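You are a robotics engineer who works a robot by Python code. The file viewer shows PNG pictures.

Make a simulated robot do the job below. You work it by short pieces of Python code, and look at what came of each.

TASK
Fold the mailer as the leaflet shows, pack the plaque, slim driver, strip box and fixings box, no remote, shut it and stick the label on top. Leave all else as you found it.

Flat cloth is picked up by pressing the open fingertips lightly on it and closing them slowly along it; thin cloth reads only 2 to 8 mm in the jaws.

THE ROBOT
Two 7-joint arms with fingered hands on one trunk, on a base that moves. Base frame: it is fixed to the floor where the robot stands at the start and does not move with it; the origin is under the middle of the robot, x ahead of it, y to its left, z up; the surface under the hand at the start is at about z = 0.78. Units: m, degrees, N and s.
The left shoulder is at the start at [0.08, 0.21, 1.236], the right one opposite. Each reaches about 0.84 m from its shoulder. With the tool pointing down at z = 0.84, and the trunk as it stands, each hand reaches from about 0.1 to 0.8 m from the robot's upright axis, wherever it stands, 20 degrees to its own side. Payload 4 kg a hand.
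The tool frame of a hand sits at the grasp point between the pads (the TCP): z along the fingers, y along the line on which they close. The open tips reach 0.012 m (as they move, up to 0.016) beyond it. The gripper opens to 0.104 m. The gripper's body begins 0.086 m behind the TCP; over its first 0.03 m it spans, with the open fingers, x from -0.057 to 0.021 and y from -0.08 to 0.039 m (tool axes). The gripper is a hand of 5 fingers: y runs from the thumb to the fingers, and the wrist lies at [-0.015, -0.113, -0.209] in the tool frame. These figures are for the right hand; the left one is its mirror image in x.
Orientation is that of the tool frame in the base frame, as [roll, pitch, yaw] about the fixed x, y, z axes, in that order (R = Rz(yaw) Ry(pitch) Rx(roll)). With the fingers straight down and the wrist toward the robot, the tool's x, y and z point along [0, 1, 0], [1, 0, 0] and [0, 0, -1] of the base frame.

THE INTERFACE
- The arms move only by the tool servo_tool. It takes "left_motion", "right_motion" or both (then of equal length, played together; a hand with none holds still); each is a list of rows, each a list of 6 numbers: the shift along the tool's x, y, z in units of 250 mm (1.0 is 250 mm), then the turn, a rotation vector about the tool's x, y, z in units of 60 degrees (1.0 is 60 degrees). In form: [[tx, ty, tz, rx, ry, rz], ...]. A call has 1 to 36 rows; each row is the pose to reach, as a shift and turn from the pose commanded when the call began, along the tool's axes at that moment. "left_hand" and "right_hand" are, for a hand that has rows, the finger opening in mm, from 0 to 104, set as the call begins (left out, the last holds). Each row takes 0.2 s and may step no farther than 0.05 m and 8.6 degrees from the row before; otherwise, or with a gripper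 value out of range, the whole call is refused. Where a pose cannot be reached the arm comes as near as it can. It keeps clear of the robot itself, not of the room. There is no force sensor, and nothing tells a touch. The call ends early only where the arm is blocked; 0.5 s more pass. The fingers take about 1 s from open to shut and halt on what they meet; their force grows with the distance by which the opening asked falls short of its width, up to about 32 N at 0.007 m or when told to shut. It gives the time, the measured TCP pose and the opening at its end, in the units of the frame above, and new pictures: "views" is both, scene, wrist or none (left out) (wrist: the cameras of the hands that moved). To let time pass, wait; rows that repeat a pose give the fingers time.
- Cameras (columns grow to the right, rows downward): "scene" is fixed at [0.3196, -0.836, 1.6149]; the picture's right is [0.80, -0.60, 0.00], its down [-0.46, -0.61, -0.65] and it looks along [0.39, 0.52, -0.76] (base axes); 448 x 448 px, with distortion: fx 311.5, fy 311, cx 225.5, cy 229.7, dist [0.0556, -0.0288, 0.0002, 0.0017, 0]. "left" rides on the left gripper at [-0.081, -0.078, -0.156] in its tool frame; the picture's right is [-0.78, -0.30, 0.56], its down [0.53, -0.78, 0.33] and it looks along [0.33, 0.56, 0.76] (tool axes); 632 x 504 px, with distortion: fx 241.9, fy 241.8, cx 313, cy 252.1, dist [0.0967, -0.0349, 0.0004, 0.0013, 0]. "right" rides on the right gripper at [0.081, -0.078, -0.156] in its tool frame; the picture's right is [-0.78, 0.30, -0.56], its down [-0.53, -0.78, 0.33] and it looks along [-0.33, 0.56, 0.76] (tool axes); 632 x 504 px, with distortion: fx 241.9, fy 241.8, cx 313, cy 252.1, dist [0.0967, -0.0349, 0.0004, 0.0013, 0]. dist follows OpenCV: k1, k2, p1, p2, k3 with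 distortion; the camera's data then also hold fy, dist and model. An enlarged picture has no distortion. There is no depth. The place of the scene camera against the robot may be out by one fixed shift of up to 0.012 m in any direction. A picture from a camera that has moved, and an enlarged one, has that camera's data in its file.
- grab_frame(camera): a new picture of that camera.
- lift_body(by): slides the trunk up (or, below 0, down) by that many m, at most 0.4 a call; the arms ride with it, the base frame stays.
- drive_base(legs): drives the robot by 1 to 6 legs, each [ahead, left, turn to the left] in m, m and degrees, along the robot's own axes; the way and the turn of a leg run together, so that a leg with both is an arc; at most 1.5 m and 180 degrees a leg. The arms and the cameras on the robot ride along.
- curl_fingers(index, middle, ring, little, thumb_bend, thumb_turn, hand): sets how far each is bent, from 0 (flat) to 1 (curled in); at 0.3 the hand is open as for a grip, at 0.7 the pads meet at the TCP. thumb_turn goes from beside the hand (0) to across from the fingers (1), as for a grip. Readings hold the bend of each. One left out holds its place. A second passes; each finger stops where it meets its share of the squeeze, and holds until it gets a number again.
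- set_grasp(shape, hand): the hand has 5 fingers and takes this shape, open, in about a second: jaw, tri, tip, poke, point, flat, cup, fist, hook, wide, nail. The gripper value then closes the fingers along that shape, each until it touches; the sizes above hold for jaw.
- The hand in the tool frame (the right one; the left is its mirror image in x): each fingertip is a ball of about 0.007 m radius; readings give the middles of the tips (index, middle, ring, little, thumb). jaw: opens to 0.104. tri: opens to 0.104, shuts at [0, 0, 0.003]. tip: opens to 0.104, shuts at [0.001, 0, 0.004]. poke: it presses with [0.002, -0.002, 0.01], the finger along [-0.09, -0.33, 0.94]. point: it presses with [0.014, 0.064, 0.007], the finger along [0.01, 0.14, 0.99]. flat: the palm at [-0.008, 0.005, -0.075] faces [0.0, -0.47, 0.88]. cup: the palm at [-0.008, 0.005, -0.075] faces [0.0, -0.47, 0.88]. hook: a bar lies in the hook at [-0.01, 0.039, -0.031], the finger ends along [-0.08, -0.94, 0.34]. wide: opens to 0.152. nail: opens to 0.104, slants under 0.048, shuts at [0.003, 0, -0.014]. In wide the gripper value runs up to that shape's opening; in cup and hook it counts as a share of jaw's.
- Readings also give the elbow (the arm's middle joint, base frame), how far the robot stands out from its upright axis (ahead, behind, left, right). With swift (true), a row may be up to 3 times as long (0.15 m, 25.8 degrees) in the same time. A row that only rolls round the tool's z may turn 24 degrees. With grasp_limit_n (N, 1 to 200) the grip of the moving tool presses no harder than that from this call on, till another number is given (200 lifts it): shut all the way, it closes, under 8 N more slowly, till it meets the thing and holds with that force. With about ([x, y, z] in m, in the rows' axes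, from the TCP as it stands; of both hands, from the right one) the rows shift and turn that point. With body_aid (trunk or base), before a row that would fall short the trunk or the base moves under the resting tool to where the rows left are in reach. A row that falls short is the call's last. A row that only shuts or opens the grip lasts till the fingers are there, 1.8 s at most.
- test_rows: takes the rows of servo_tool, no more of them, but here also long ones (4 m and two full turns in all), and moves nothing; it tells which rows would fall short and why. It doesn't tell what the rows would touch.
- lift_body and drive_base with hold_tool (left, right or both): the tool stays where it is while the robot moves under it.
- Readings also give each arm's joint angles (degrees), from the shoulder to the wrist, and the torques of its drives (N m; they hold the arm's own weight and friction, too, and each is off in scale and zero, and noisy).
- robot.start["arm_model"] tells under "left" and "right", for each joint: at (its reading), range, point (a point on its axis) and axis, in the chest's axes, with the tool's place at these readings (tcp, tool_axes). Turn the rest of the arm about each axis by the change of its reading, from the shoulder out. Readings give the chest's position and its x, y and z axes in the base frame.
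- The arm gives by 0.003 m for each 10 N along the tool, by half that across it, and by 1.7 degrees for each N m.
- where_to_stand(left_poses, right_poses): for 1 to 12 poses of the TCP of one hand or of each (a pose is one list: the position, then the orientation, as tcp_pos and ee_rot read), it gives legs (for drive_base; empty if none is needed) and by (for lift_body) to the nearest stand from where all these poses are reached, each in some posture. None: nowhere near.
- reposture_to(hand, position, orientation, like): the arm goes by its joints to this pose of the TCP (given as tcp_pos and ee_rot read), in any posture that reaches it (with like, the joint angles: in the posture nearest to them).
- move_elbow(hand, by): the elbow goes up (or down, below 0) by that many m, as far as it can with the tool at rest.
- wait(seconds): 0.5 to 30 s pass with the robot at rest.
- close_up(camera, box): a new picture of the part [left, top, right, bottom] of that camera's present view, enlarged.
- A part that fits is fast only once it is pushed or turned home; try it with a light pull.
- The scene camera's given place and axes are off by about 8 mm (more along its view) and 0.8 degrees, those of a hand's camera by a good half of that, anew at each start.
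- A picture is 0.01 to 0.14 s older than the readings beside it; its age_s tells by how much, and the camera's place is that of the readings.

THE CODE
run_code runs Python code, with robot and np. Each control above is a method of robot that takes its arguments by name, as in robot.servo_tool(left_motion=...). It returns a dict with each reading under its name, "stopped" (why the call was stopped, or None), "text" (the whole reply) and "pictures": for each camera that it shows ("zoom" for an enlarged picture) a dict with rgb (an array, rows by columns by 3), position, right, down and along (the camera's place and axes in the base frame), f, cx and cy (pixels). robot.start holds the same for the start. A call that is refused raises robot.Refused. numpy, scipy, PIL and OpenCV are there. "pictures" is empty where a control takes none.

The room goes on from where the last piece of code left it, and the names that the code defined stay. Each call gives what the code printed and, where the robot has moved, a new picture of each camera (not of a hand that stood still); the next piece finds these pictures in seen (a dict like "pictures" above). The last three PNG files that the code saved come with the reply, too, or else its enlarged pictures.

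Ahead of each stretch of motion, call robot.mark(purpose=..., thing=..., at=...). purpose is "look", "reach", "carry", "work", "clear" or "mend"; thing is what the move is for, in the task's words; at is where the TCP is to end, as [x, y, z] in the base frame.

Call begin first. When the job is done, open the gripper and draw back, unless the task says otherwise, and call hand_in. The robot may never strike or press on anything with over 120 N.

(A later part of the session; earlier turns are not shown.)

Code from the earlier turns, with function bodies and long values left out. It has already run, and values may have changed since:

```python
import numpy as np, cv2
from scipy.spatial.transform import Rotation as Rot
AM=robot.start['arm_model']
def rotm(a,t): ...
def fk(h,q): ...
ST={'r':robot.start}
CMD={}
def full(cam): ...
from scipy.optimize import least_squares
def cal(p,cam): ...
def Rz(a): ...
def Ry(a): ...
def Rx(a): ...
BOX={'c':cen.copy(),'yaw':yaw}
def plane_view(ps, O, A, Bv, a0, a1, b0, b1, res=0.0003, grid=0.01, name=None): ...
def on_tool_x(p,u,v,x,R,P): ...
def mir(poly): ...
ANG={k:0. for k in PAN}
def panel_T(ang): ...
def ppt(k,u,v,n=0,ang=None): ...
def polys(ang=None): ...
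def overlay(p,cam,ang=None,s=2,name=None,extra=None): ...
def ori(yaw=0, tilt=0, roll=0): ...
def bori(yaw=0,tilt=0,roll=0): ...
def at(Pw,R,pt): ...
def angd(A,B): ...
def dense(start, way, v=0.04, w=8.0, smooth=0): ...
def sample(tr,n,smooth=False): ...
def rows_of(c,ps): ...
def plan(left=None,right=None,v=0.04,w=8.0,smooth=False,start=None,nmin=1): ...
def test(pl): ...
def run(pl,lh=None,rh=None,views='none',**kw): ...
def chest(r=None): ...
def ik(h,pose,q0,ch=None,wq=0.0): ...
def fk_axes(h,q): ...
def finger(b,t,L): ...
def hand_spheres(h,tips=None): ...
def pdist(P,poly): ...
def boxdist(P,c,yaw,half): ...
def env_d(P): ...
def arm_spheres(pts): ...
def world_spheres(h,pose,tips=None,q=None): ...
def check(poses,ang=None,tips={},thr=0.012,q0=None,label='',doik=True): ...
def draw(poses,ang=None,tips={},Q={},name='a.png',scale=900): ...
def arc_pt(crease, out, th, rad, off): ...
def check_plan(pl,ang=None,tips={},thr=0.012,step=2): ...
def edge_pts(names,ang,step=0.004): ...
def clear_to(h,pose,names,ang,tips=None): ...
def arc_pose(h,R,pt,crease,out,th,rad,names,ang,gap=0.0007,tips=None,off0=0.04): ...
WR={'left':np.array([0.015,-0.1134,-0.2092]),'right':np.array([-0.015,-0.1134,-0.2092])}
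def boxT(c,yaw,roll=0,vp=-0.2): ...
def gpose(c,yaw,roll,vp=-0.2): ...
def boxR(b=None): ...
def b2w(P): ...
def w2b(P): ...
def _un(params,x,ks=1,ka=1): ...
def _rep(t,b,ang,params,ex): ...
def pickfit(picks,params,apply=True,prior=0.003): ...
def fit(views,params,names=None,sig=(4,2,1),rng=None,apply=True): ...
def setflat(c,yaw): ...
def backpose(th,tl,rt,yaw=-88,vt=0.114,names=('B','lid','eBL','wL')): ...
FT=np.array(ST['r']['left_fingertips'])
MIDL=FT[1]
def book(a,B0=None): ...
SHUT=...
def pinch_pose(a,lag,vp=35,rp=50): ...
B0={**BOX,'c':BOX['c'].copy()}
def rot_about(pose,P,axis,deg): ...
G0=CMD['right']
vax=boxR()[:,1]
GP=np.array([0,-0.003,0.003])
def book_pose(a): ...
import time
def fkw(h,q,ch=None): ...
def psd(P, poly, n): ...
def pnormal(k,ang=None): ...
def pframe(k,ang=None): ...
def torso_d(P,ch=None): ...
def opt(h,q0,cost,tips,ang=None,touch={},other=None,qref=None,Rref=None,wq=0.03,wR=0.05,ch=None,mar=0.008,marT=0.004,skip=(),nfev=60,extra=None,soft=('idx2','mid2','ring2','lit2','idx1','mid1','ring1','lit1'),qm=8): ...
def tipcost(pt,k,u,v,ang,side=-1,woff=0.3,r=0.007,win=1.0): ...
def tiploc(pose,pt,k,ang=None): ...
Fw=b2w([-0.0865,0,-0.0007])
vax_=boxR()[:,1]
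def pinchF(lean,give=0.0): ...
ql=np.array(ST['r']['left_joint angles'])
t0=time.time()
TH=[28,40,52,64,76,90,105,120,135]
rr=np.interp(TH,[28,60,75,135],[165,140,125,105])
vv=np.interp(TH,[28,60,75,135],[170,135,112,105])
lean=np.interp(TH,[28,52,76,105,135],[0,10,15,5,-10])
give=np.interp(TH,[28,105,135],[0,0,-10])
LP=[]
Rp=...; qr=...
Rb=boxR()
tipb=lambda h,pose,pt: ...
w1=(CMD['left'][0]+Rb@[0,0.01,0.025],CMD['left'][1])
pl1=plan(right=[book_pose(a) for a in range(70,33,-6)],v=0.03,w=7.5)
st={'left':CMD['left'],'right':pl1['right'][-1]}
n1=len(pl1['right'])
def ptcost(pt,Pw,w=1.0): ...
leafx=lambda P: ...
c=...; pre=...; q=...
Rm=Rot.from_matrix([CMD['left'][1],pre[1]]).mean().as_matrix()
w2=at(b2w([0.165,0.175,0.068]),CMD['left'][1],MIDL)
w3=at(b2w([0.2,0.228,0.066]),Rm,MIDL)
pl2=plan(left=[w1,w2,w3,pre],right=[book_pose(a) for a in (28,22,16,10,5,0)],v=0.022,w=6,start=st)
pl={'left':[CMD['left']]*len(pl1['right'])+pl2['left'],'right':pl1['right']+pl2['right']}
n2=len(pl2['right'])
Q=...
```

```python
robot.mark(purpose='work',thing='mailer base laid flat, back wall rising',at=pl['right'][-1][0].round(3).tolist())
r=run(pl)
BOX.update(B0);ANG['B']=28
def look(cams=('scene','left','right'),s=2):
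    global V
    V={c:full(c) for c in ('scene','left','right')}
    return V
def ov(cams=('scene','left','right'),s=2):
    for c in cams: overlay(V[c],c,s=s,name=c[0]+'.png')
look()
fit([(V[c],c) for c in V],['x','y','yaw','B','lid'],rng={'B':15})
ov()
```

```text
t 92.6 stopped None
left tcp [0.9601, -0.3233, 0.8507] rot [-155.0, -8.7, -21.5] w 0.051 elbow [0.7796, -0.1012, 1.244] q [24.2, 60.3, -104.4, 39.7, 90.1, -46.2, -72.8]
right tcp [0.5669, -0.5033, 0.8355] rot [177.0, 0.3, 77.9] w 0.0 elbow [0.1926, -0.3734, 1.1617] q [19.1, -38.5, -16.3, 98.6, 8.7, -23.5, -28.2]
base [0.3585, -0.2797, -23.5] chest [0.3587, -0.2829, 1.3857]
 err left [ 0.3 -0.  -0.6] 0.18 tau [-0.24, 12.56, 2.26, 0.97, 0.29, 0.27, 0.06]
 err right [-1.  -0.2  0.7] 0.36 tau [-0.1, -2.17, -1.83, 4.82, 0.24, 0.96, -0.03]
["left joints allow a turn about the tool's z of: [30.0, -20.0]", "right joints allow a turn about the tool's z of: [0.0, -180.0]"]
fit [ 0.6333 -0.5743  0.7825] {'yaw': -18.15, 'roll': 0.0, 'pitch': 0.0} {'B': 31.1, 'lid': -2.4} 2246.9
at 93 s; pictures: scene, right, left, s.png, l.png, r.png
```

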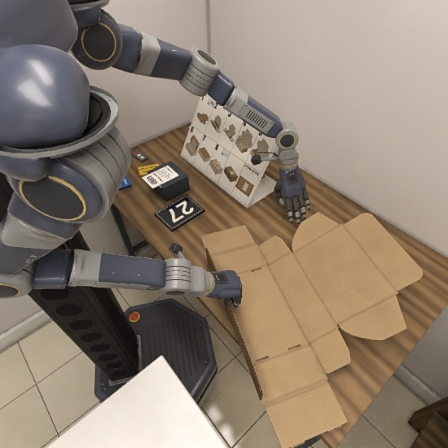

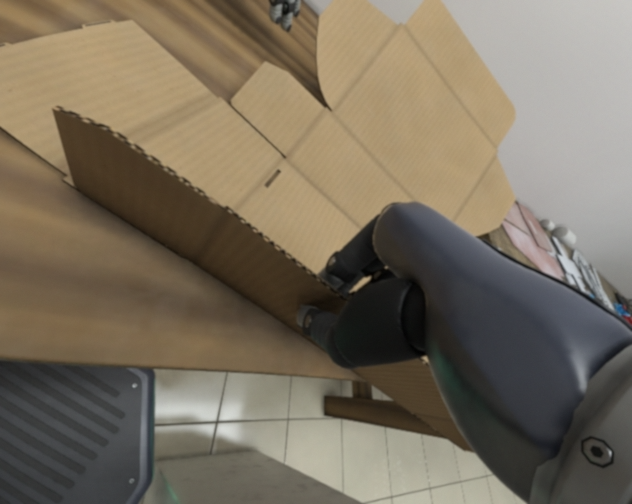

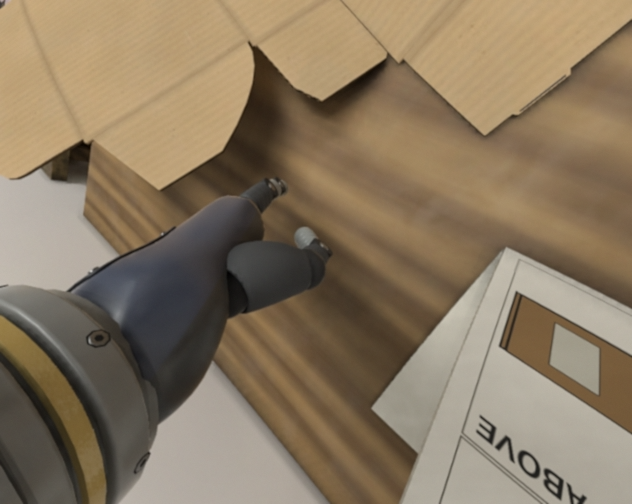

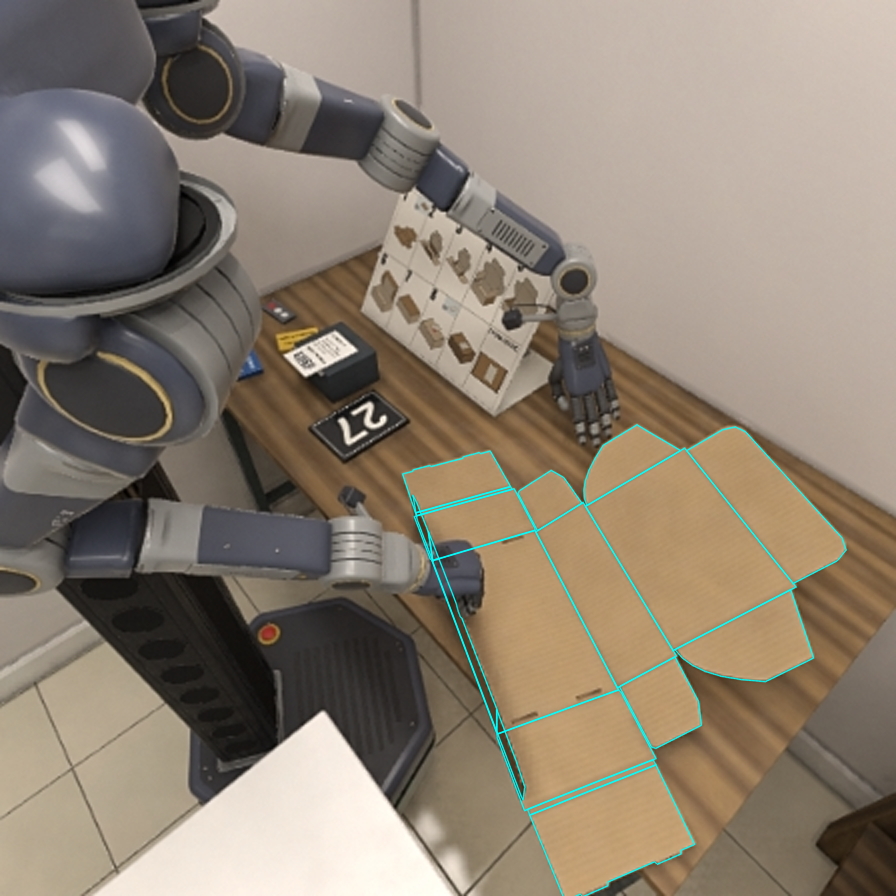

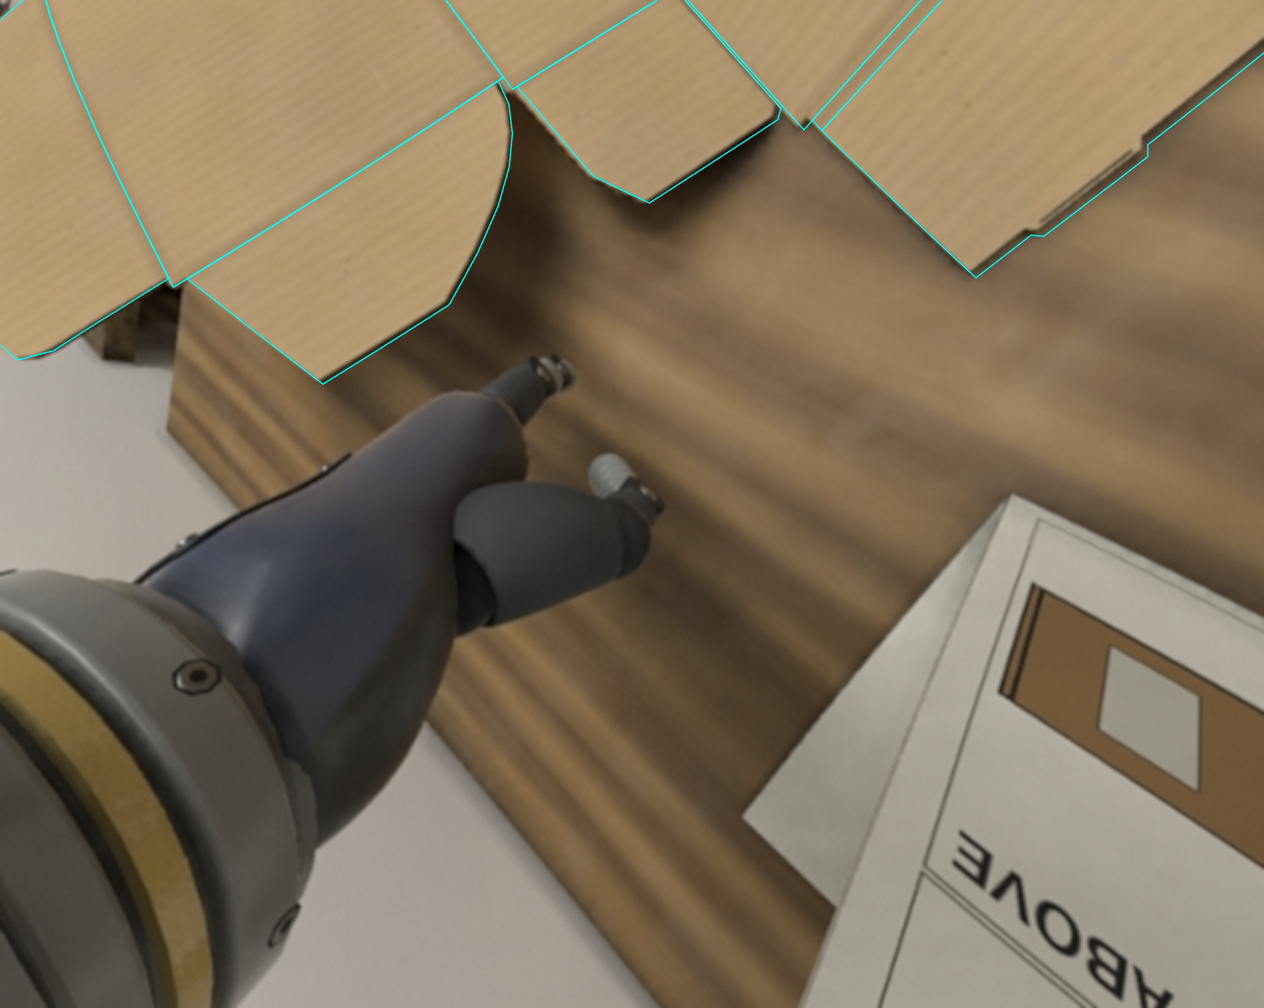

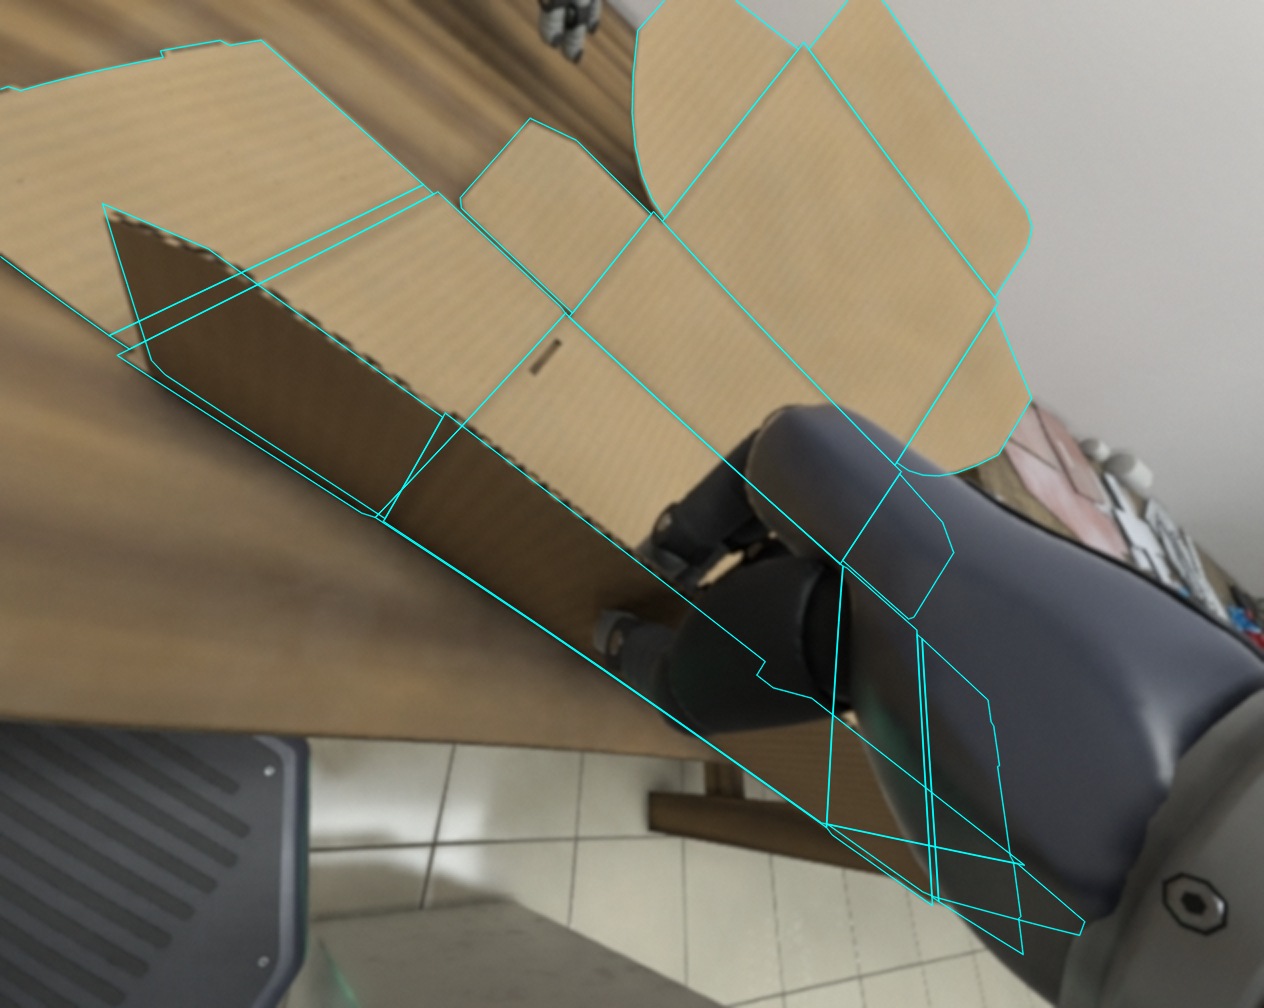

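```python
IDXL=np.array(ST['r']['left_fingertips'][0]);FT=np.array(ST['r']['left_fingertips']);print(FT.round(3).tolist())
Fw=b2w([-0.0865,0,-0.0007])
def pinchF(lean,give=0.0,dz=0):
    p,R=rot_about(G0,Fw,vax_,lean);return at(p+R@GP-[0,0,dz],rotm(vax_,np.radians(give))@R,GP)
TH=[31,40,52,64,76,90,105,120,136]
rr=np.interp(TH,[31,60,76,100,136],[135,125,108,88,82]);vv=np.interp(TH,[31,60,76,100,136],[165,135,108,100,100])
lean=np.interp(TH,[31,52,76,105,136],[0,8,12,4,-3]);give=np.interp(TH,[31,105,136],[0,0,-8]);dz=np.interp(TH,[31,64,136],[0,.002,.003])
q=np.array(ST['r']['left_joint angles']);qr=np.array(ST['r']['right_joint angles']);Rp=CMD['left'][1];LP=[];RP=[]
for th,r_,v_,le,gi,d_ in zip(TH,rr,vv,lean,give,dz):
    ang={'B':th,'F':86.5+le,'lid':-2 if th<35 else 0};pr_=pinchF(le,gi,d_);qr,e,_=ik('right',pr_,qr)
    O=world_spheres('right',pr_,SHUT,qr)[0]
    tch={'lid':-1,'wL':-1,'B':-1,'eBL':-1} if th<70 else {'lid':-1,'B':-1}
    q,pose,c=opt('left',q,tipcost(IDXL,'lid',86.5+r_,v_,ang,woff=0.08 if th<70 else 0.5),FT,ang,touch=tch,other=O,Rref=Rp,marT=0.005,extra=lambda P:{'leaf2':env_d(P)['leaf']-0.01});Rp=pose[1];LP.append(pose);RP.append(pr_)
    print(th,round(c,1),tiploc(pose,IDXL,'lid',ang),tiploc(pose,MIDL,'lid',ang),w2b(pose[0]+pose[1]@WR['left']).round(3))
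    check({'left':pose,'right':pr_},ang,{'left':FT,'right':SHUT},0.008,{'left':q,'right':qr},'   ')
    if th in (31,76,136): draw({'left':pose,'right':pr_},ang,{'left':FT,'right':SHUT},{'left':q,'right':qr},'p%d.png'%th,scale=700)
```

```text
[[-0.012, 0.096, -0.024], [0.01, 0.106, -0.018], [0.034, 0.098, -0.024], [0.054, 0.076, -0.036], [-0.019, 0.03, -0.026]]
31 5.6 [221.4 165.2 -42.5] [245.3 161.7 -52.7] [0.144 0.358 0.22 ]
    l q[28, 44, -92, 38, 99, -26, -77] el[0.72, -0.09, 1.17]; l.idx0-wL 5; r q[20, -38, -17, 98, 8, -24, -28] el[0.2, -0.37, 1.16]; r.th1-F -5; LR cam-palm 236
40 4.4 [218.3 156.  -42.7] [239.9 156.2 -57.7] [0.115 0.374 0.199]
    l q[34, 36, -84, 41, 107, -27, -88] el[0.68, -0.07, 1.14]; l.idx0-wL 5; r q[24, -36, -20, 99, 5, -30, -27] el[0.21, -0.37, 1.16]; r.th1-F -5; LR cam-palm 219
52 4.1 [214.2 143.4 -41.9] [231.3 143.  -61.8] [0.112 0.387 0.186]
    l q[33, 33, -75, 38, 117, -38, -99] el[0.67, -0.08, 1.13]; l.idx0-wL 5; r q[29, -34, -23, 99, 1, -38, -24] el[0.23, -0.37, 1.15]; r.th1-F -5; LR cam-palm 223
64 3.8 [207.2 128.4 -41.6] [219.7 125.7 -64.5] [0.113 0.385 0.186]
    l q[32, 33, -75, 37, 119, -43, -103] el[0.67, -0.08, 1.13]; l.idx0-wL 5; r q[30, -32, -25, 98, -1, -41, -23] el[0.24, -0.37, 1.14]; r.th1-F -5; LR idx1-idx0 209
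76 9.3 [194.6 108.  -12.4] [205.7  85.2 -19.4] [0.205 0.31  0.279]
    l q[14, 51, -78, 31, 110, -58, -136] el[0.74, -0.14, 1.19]; l.idx2-lid 5; l.idx1-wL 6; r q[32, -31, -27, 98, -3, -44, -21] el[0.24, -0.37, 1.14]; r.th1-F -5; LR idx2-idx0 150
90 0.0 [182.8 103.3  -7.7] [191.9  80.3 -16.6] [0.189 0.305 0.267]
    l q[15, 48, -79, 33, 110, -59, -136] el[0.74, -0.14, 1.18]; l.idx2-B 4; l.idx2-lid 1; l.idx1-wL 6; r q[29, -34, -24, 98, 1, -38, -24] el[0.23, -0.37, 1.15]; r.th1-F -5; LR idx2-mid0 129
105 0.0 [173.7 100.   -7.7] [180.1  76.8 -18.4] [0.175 0.3   0.254]
    l q[16, 46, -80, 35, 109, -58, -136] el[0.73, -0.13, 1.18]; l.idx2-B 1; l.idx2-lid 1; r q[25, -36, -20, 98, 5, -31, -27] el[0.21, -0.37, 1.15]; r.th1-F -5; LR idx2-mid0 112
120 0.0 [171.2 100.   -7.7] [174.7  76.7 -19.4] [0.162 0.298 0.241]
    l q[16, 44, -81, 35, 109, -58, -137] el[0.72, -0.13, 1.17]; l.idx2-B 1; l.idx2-lid 2; r q[17, -39, -15, 97, 13, -18, -31] el[0.19, -0.38, 1.16]; r.th1-F -4; LR idx2-mid0 100
136 0.0 [168.5 100.   -7.7] [168.6  76.6 -19.6] [0.148 0.296 0.226]
    l q[16, 42, -82, 35, 109, -58, -138] el[0.72, -0.13, 1.16]; l.idx2-B 1; l.idx2-lid 3; r q[6, -40, -11, 93, 21, -3, -33] el[0.16, -0.41, 1.17]; r.th1-F -4; r.palm-lid 5; LR mid2-mid0 94
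at 93 s; pictures: p31.png, p76.png, p136.png
```

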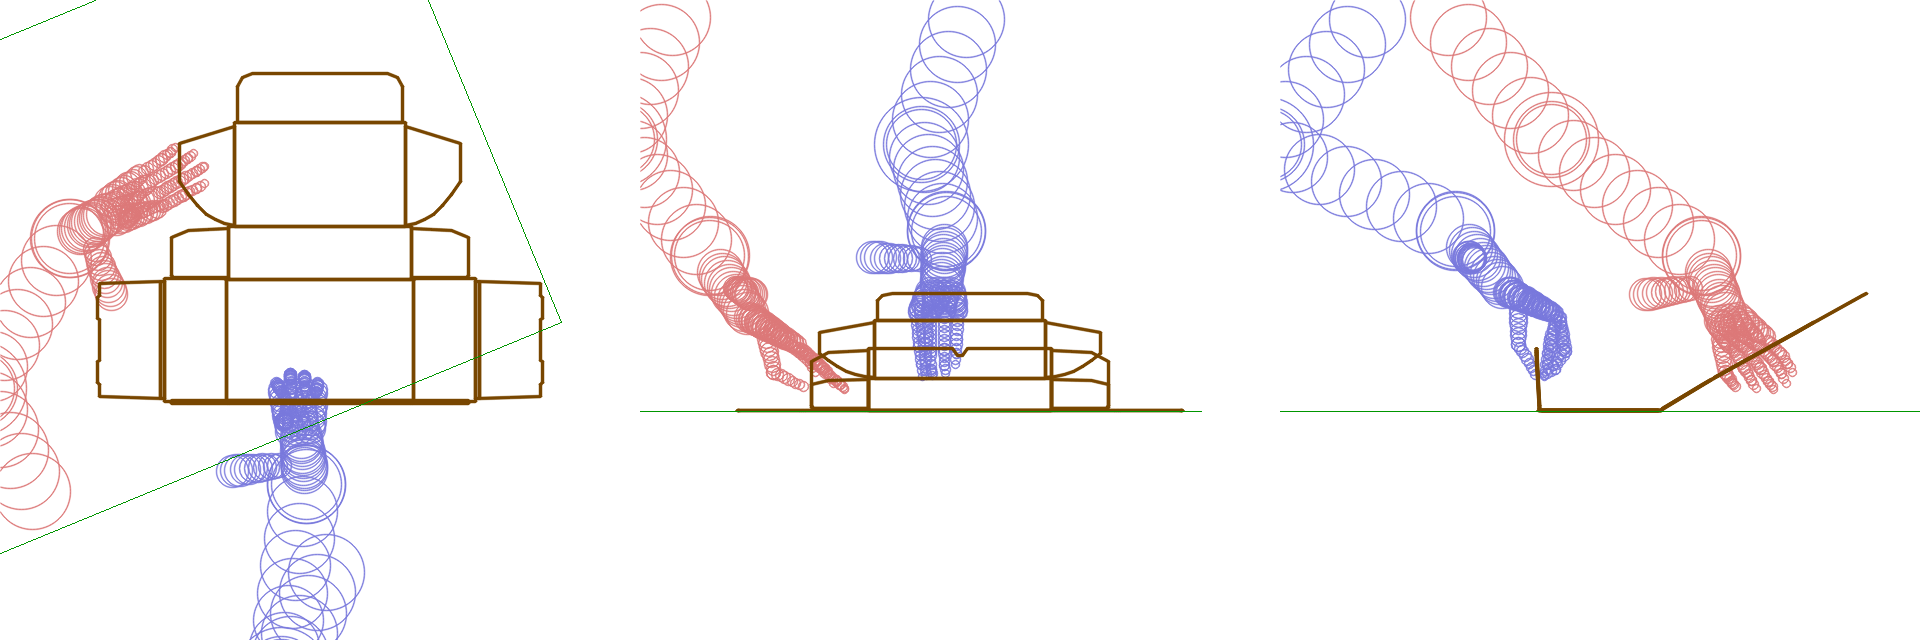

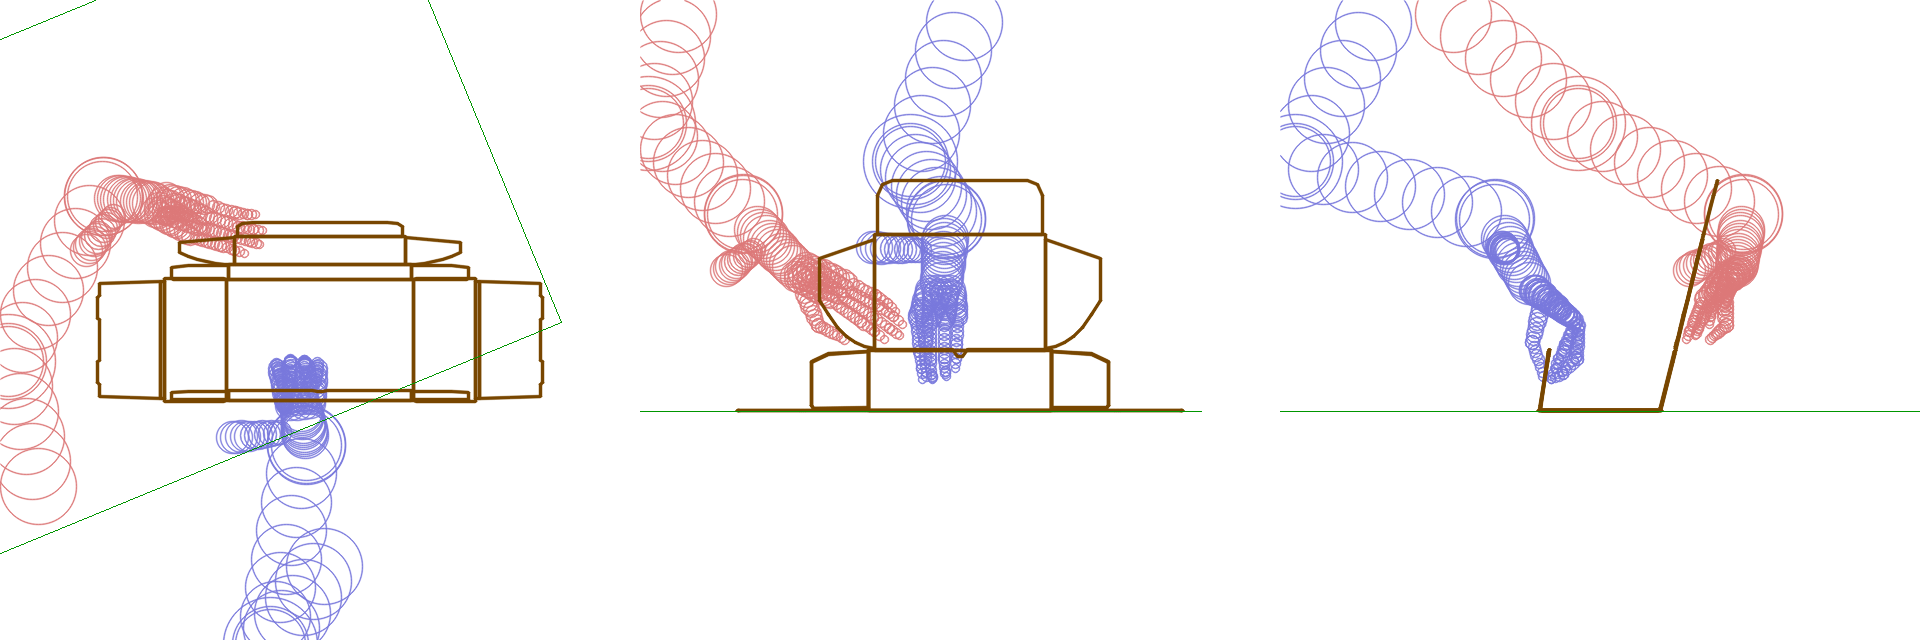

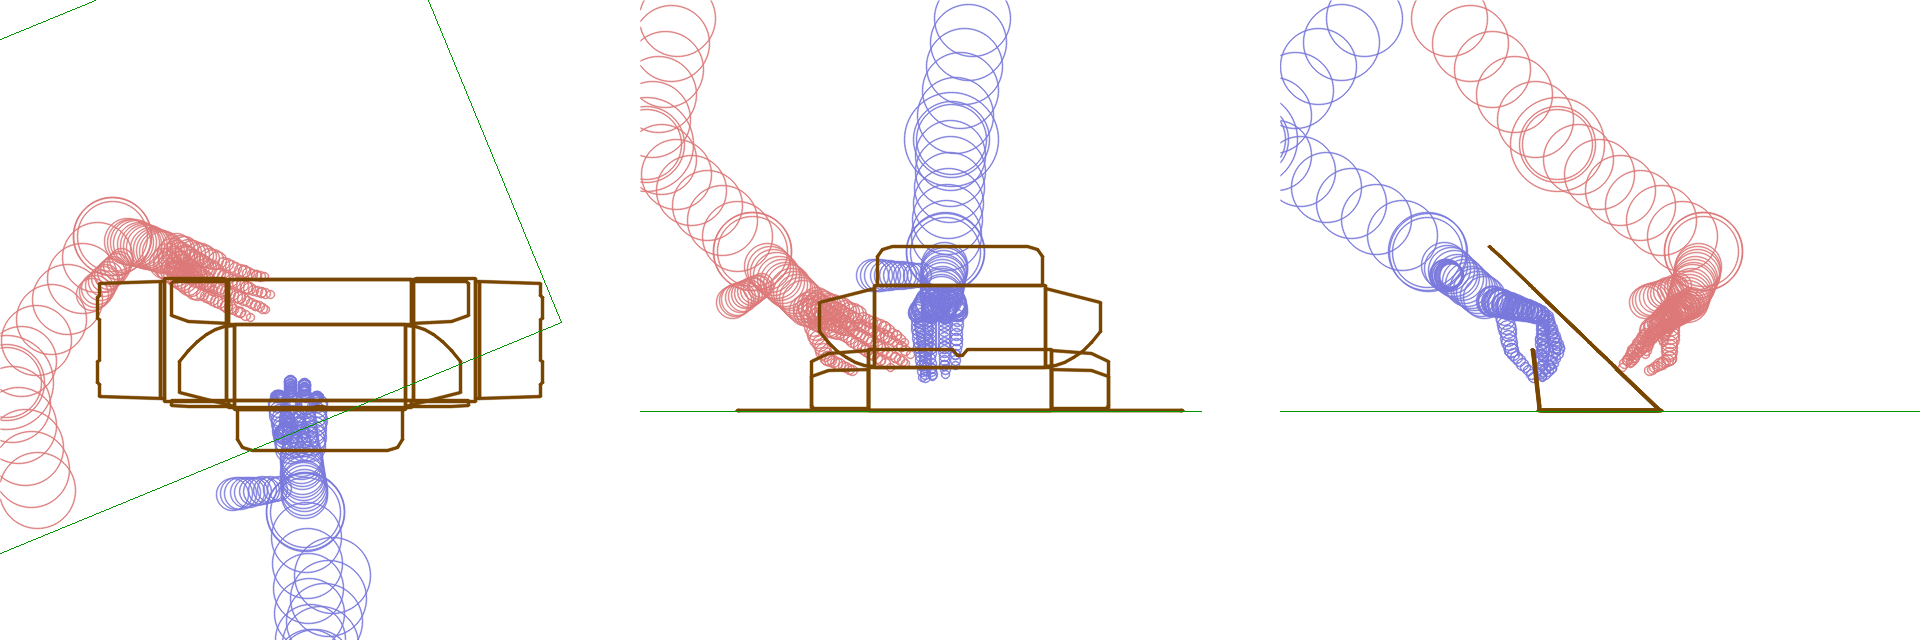

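```python
def slerp(Ra,Rb,f): return Ra@Rot.from_rotvec(Rot.from_matrix(Ra.T@Rb).as_rotvec()*f).as_matrix()
R76=LP[4][1];q=np.array(ST['r']['left_joint angles'])
for i,(th,f) in enumerate(zip(TH[:4],[0.3,0.5,0.7,0.88])):
    ang={'B':th,'F':86.5+lean[i],'lid':-2 if th<35 else 0}
    q,pose,c=opt('left',q,tipcost(IDXL,'lid',86.5+rr[i]+(5 if i<2 else 0),vv[i]+(8 if i<2 else 4),ang,woff=0.05),FT,ang,touch={'lid':-1,'wL':-1,'B':-1,'eBL':-1},Rref=slerp(CMD['left'][1],R76,f),wR=0.6,marT=0.005,extra=lambda P:{'leaf2':env_d(P)['leaf']-0.01});LP[i]=pose
    print(th,round(c,1),tiploc(pose,IDXL,'lid',ang),tiploc(pose,MIDL,'lid',ang),w2b(pose[0]+pose[1]@WR['left']).round(3))
    check({'left':pose},ang,{'left':FT},0.012,{'left':q},'   ')
RP[7]=pinchF(-1,-5,0.003);RP[8]=pinchF(-5,-11,0.003)
def cat(*pls):
    return {h:sum([list(p[h]) for p in pls],[]) for h in pls[0]}
def plan2(L,R,v=0.03,w=7.0,start=None):
    # paired waypoints, both hands reach each pair together
    st=dict(start or CMD);out={'left':[],'right':[]};tt=[0];W={'left':[st['left']]+list(L),'right':[st['right']]+list(R)}
    for i in range(len(L)):
        d=max(max(np.linalg.norm(W[h][i+1][0]-W[h][i][0])/(W[h][i+1][2] if len(W[h][i+1])>2 else v),angd(W[h][i+1][1],W[h][i][1])/w) for h in W);tt.append(tt[-1]+max(d,1e-3))
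    n=int(np.ceil(tt[-1]))
    for t in np.linspace(0,tt[-1],n+1)[1:]:
        i=min(np.searchsorted(tt,t-1e-9)-1,len(L)-1);f=(t-tt[i])/(tt[i+1]-tt[i])
        for h in W: out[h].append((W[h][i][0]*(1-f)+W[h][i+1][0]*f,slerp(W[h][i][1],W[h][i+1][1],f)))
    return out
pl=plan2(LP[:7],RP[:7],v=0.018,w=6);print(len(pl['left']));test(pl)
check_plan(pl,{'B':31},{'left':FT,'right':SHUT},0.0,step=1) if 0 else None
for p in pl['left']:
    S,N=world_spheres('left',p,FT);print(round((env_d(S[:,:3])['leaf']-S[:,3]).min(),3),end=' ')
```

```text
31 406.4 [219.2 191.6 -16.3] [238.5 178.5 -28.4] [0.201 0.322 0.302]
    l q[21, 59, -102, 40, 91, -43, -72] el[0.77, -0.12, 1.23]; l.ring1-wL -7
40 41.7 [222.9 165.4 -63.2] [241.2 148.8 -72.2] [0.196 0.323 0.269]
    l q[17, 53, -94, 33, 96, -33, -98] el[0.76, -0.13, 1.21]; l.palm-wL 4
52 9.3 [214.2 147.7 -48.4] [228.5 127.5 -57.3] [0.222 0.333 0.281]
    l q[13, 54, -83, 24, 108, -48, -123] el[0.75, -0.15, 1.21]; l.palm-wL 5
64 1.0 [207.3 132.4 -29.3] [219.3 110.1 -36.5] [0.226 0.33  0.286]
    l q[12, 54, -80, 24, 112, -57, -135] el[0.75, -0.15, 1.21]; l.palm-wL 5
17
every row is in reach
left fingertips at the last pose, as now bent (base frame): [[0.732, -0.501, 0.868], [0.736, -0.525, 0.873], [0.753, -0.537, 0.886], [0.781, -0.537, 0.904], [0.785, -0.461, 0.864]]
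right fingertips at the last pose, as now bent (base frame): [[0.574, -0.501, 0.828], [0.57, -0.515, 0.83], [0.566, -0.531, 0.832], [0.564, -0.546, 0.844], [0.562, -0.502, 0.831]]
0.059 0.069 0.08 0.078 0.074 0.069 0.064 0.06 0.058 0.059 0.062 0.069 0.077 0.083 0.086 0.089 0.091
at 93 s; pictures: scene
```

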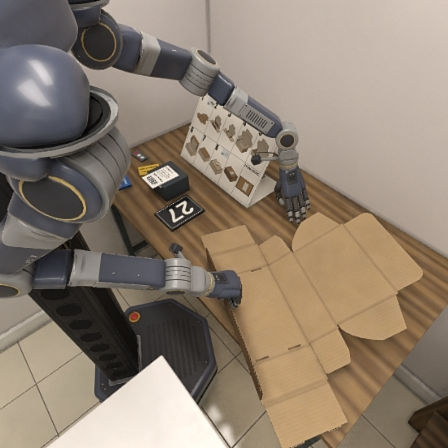

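```python
Rk,tk=pframe('lid',{'B':31,'lid':-2})
LP[0]=at(tk+Rk@np.array([221,190,-48])/1e3,slerp(CMD['left'][1],R76,0.25),IDXL)
def sim_push(h,poses,tips,key,names,a0,amax=170,ang={},step=0.5):
    # smallest angle >= a0 at which the panels are free of the hand, moving on from the last
    a=a0;out=[]
    for p in poses:
        S,N=world_spheres(h,p,tips)
        while True:
            PL=polys({**ang,key:a});best=min(((pdist(S[:,:3],PL[k])-S[:,3]).min(),k,N[(pdist(S[:,:3],PL[k])-S[:,3]).argmin()]) for k in names)
            if best[0]>0 or a>amax: break
            a+=step
        out.append((a,best[1],str(best[2]),round(best[0]*1000),round((S[:,2]-S[:,3]).min()-0.781,3)))
    return out
pl=plan2(LP[:7],RP[:7],v=0.018,w=6);print(len(pl['left']));test(pl)
for o in sim_push('left',pl['left'],FT,'B',['B','lid','wL','eBL'],30,ang={'lid':0}): print(o)
```

```text
17
every row is in reach
left fingertips at the last pose, as now bent (base frame): [[0.732, -0.501, 0.868], [0.736, -0.525, 0.873], [0.753, -0.537, 0.886], [0.781, -0.537, 0.904], [0.785, -0.461, 0.864]]
right fingertips at the last pose, as now bent (base frame): [[0.574, -0.501, 0.828], [0.57, -0.515, 0.83], [0.566, -0.531, 0.832], [0.564, -0.546, 0.844], [0.562, -0.502, 0.831]]
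(30, 'wL', 'ring1', 29, np.float64(0.032))
(30, 'wL', 'ring0', 19, np.float64(0.027))
(30, 'wL', 'ring0', 12, np.float64(0.022))
(30, 'wL', 'ring0', 8, np.float64(0.017))
(32.5, 'wL', 'ring0', 1, np.float64(0.026))
(38.0, 'wL', 'mid0', 1, np.float64(0.033))
(43.5, 'wL', 'palm', 0, np.float64(0.045))
(48.5, 'wL', 'palm', 1, np.float64(0.056))
(52.0, 'wL', 'palm', 1, np.float64(0.068))
(57.5, 'wL', 'palm', 0, np.float64(0.079))
(62.5, 'wL', 'palm', 0, np.float64(0.09))
(67.0, 'wL', 'palm', 1, np.float64(0.092))
(70.5, 'wL', 'palm', 0, np.float64(0.094))
(76.0, 'lid', 'idx2', 1, np.float64(0.094))
(85.0, 'lid', 'idx2', 1, np.float64(0.089))
(94.5, 'lid', 'idx2', 1, np.float64(0.083))
(105.0, 'B', 'idx2', 1, np.float64(0.076))
at 93 s; pictures: scene
```

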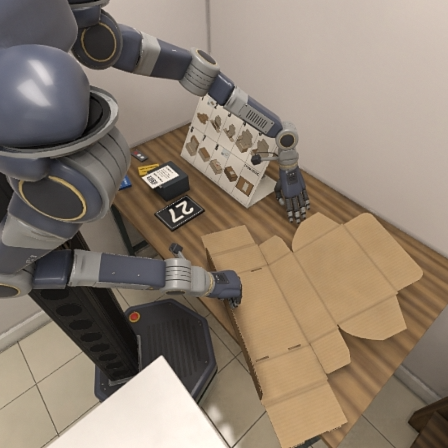

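```python
robot.mark(purpose='work',thing='mailer back wall',at=LP[8][0].round(3).tolist())
r=run({h:pl[h][:14] for h in pl})
ANG.update(B=74,lid=2,F=98,wL=3)
look()
fit([(V[c],c) for c in V],['x','y','yaw','pitch','z','B','lid','F','wL'],rng={'B':15,'F':12})
ov()
```

```text
t 95.8 stopped None
left tcp [0.8712, -0.4737, 0.8657] rot [178.9, -25.3, -54.5] w 0.0493 elbow [0.745, -0.1421, 1.1959] q [14.7, 50.9, -81.6, 31.8, 112.9, -56.8, -136.1]
right tcp [0.5781, -0.509, 0.8322] rot [-171.7, -1.4, 77.4] w 0.0 elbow [0.2379, -0.3693, 1.1394] q [31.0, -31.7, -25.6, 98.6, -1.7, -43.1, -21.9]
base [0.3586, -0.2798, -23.5] chest [0.3586, -0.2831, 1.386]
 err left [ 0.5 -1.5 -0.2] 0.37 tau [-1.12, 10.55, 2.1, 2.47, 1.31, -0.53, -0.03]
 err right [ 0.3 -2.6  1. ] 0.24 tau [-0.26, -1.99, -2.07, 3.44, 0.17, 0.51, -0.08]
["left joints allow a turn about the tool's z of: [70.0, -360.0]", "right joints allow a turn about the tool's z of: [0.0, -200.0]"]
fit [ 0.6284 -0.5785  0.7981] {'yaw': -22.26, 'roll': 0.0, 'pitch': -9.53} {'B': 64.3, 'lid': 0.5, 'F': 86.9, 'wL': 16.0} 2296.5
at 96 s; pictures: scene, right, left, s.png, l.png, r.png
```

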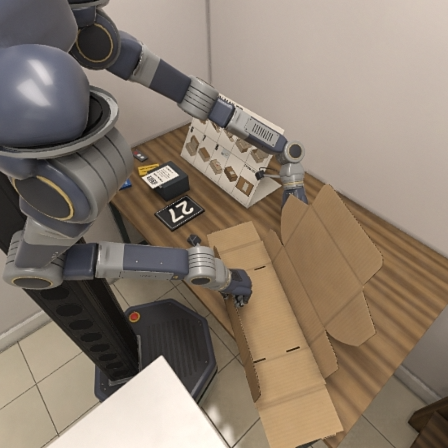

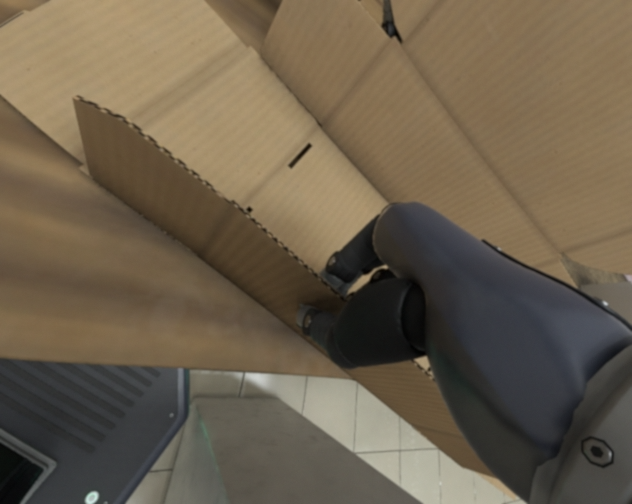

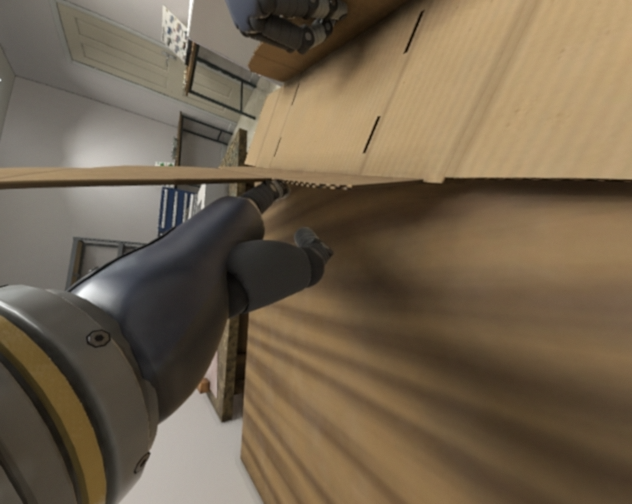

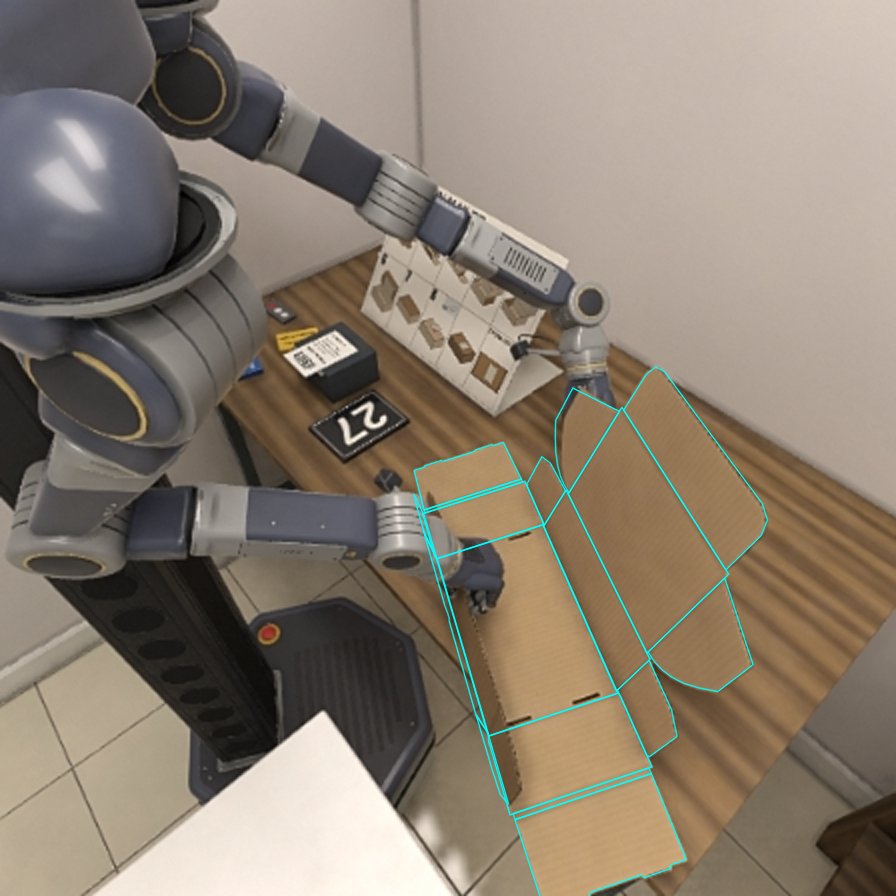

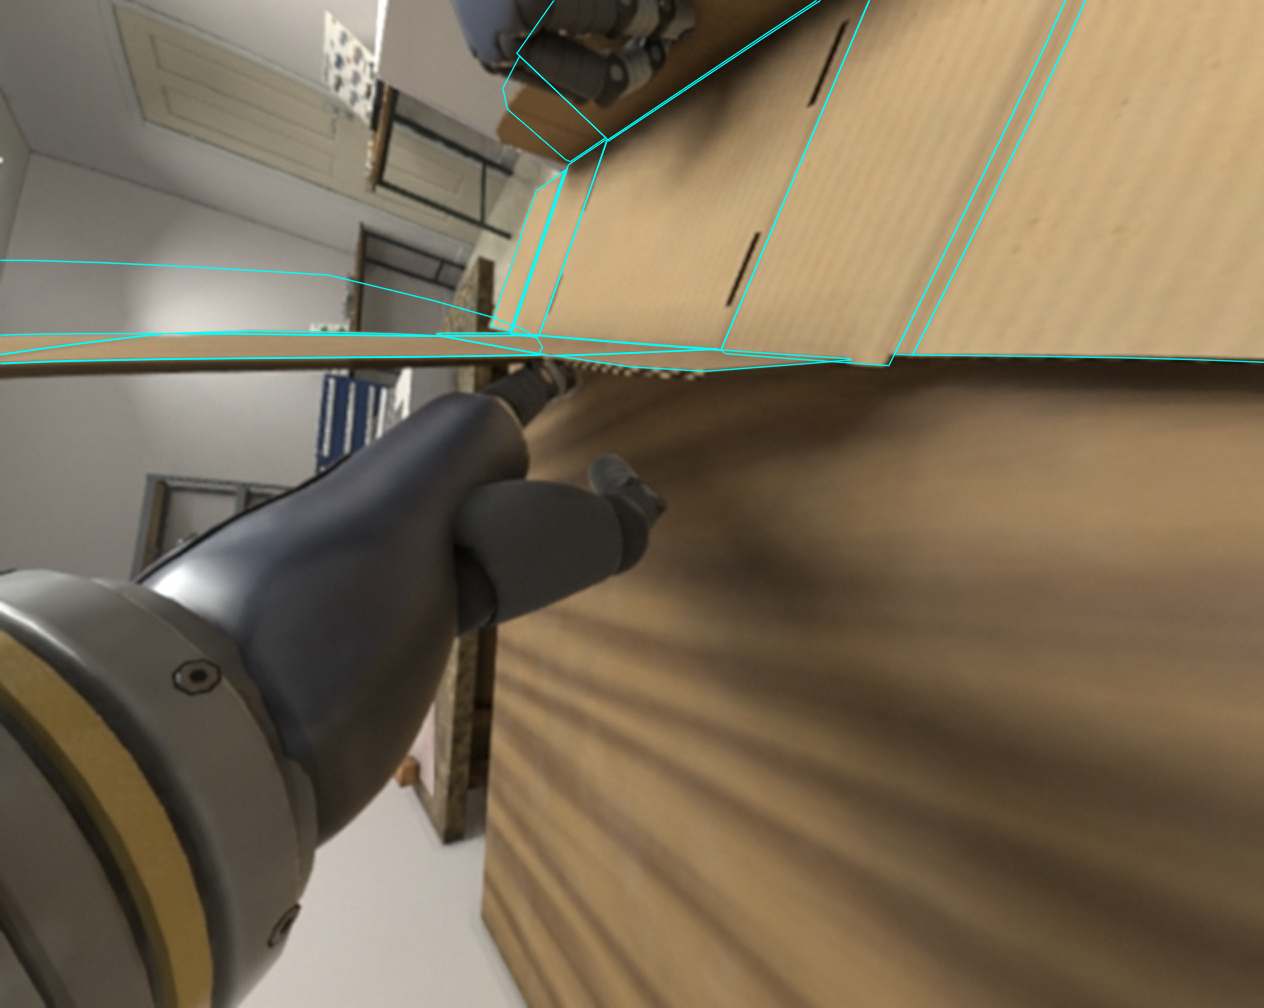

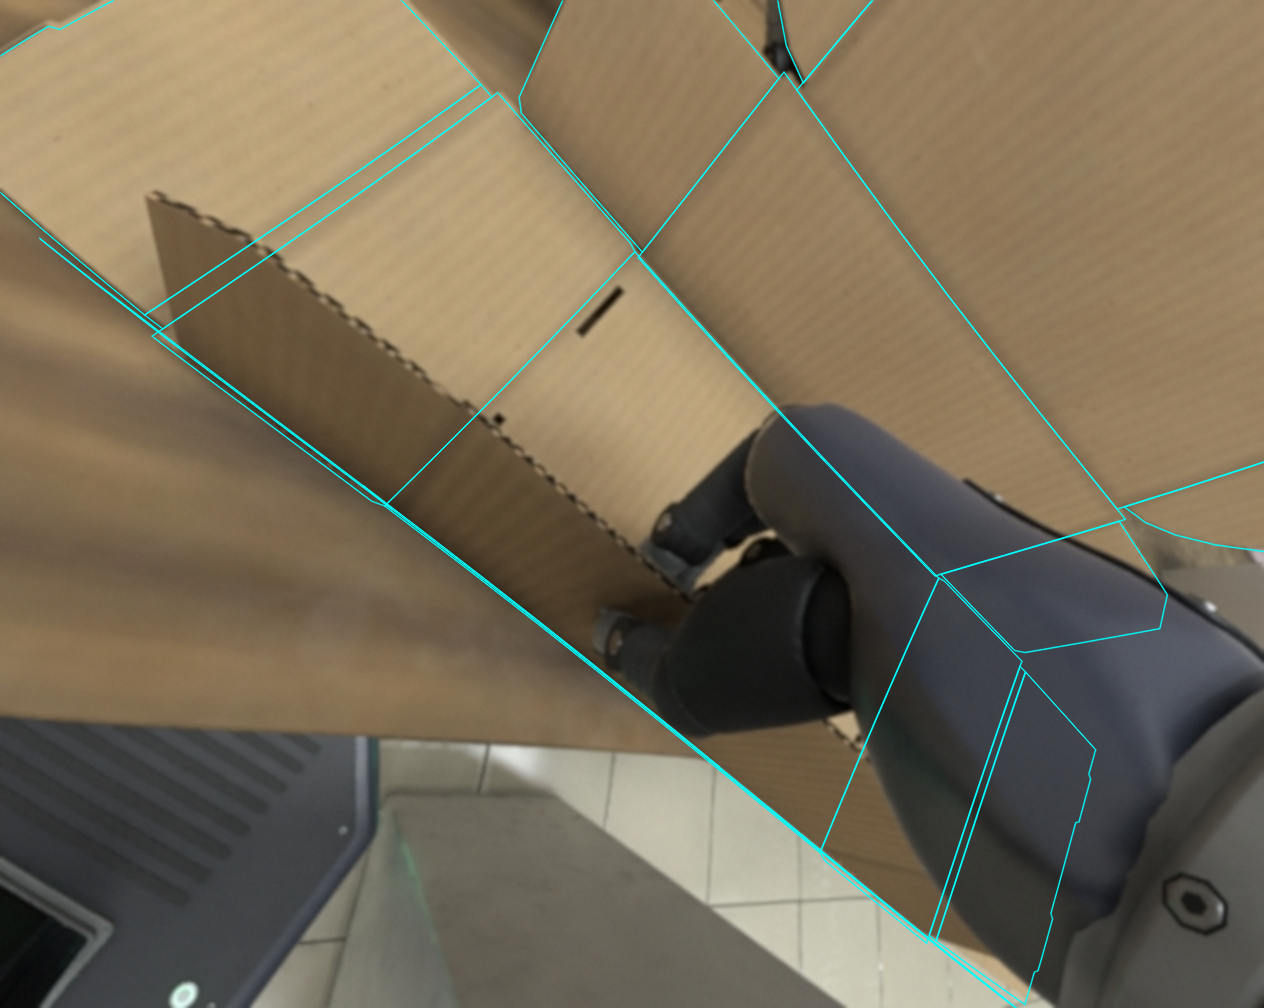

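```python
ANG.update(wL=1,F=106)
print(tiploc(CMD['left'],IDXL,'B'))
dn=np.array([0,0,-0.004])
L=[(p[0]+dn,p[1]) for p in LP[5:8]]
pl=plan2(L,[pinchF(11,0,0.003),pinchF(6,0,0.003),RP[7]],v=0.016,w=6);print(len(pl['left']))
r=run(pl)
BOX.update(B0);ANG.update(B=115,lid=0,F=92,wL=0)
look()
fit([(V[c],c) for c in V],['x','y','yaw','pitch','z','B','lid','F'],rng={'B':15,'F':15,'x':20,'yaw':6})
ov()
```

```text
[162.8 121.2  -8.4]
6
t 97.5 stopped None
left tcp [0.8032, -0.4639, 0.8307] rot [175.0, -22.8, -56.9] w 0.056 elbow [0.7281, -0.1296, 1.1699] q [16.8, 44.9, -84.9, 35.7, 113.0, -56.7, -137.6]
right tcp [0.5643, -0.502, 0.8352] rot [171.5, 0.5, 77.8] w 0.0 elbow [0.1769, -0.388, 1.1687] q [12.6, -39.9, -13.2, 96.5, 14.9, -13.8, -30.8]
base [0.3585, -0.2797, -23.5] chest [0.3573, -0.2816, 1.3868]
 err left [-0.7  0.5  0.3] 0.55 tau [-1.06, 10.12, 1.68, 2.82, 1.04, -0.66, 0.05]
 err right [-2.5  0.7  3.2] 0.51 tau [1.14, -0.91, -1.04, 3.71, -0.03, 1.32, -0.14]
["left joints allow a turn about the tool's z of: [80.0, -360.0]", "right joints allow a turn about the tool's z of: [0.0, -140.0]"]
fit [ 0.6255 -0.5711  0.7836] {'yaw': -17.68, 'roll': 0.0, 'pitch': -1.54} {'B': 111.0, 'lid': 1.4, 'F': 95.1} 1562.3
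at 98 s; pictures: scene, right, left, s.png, l.png, r.png
```

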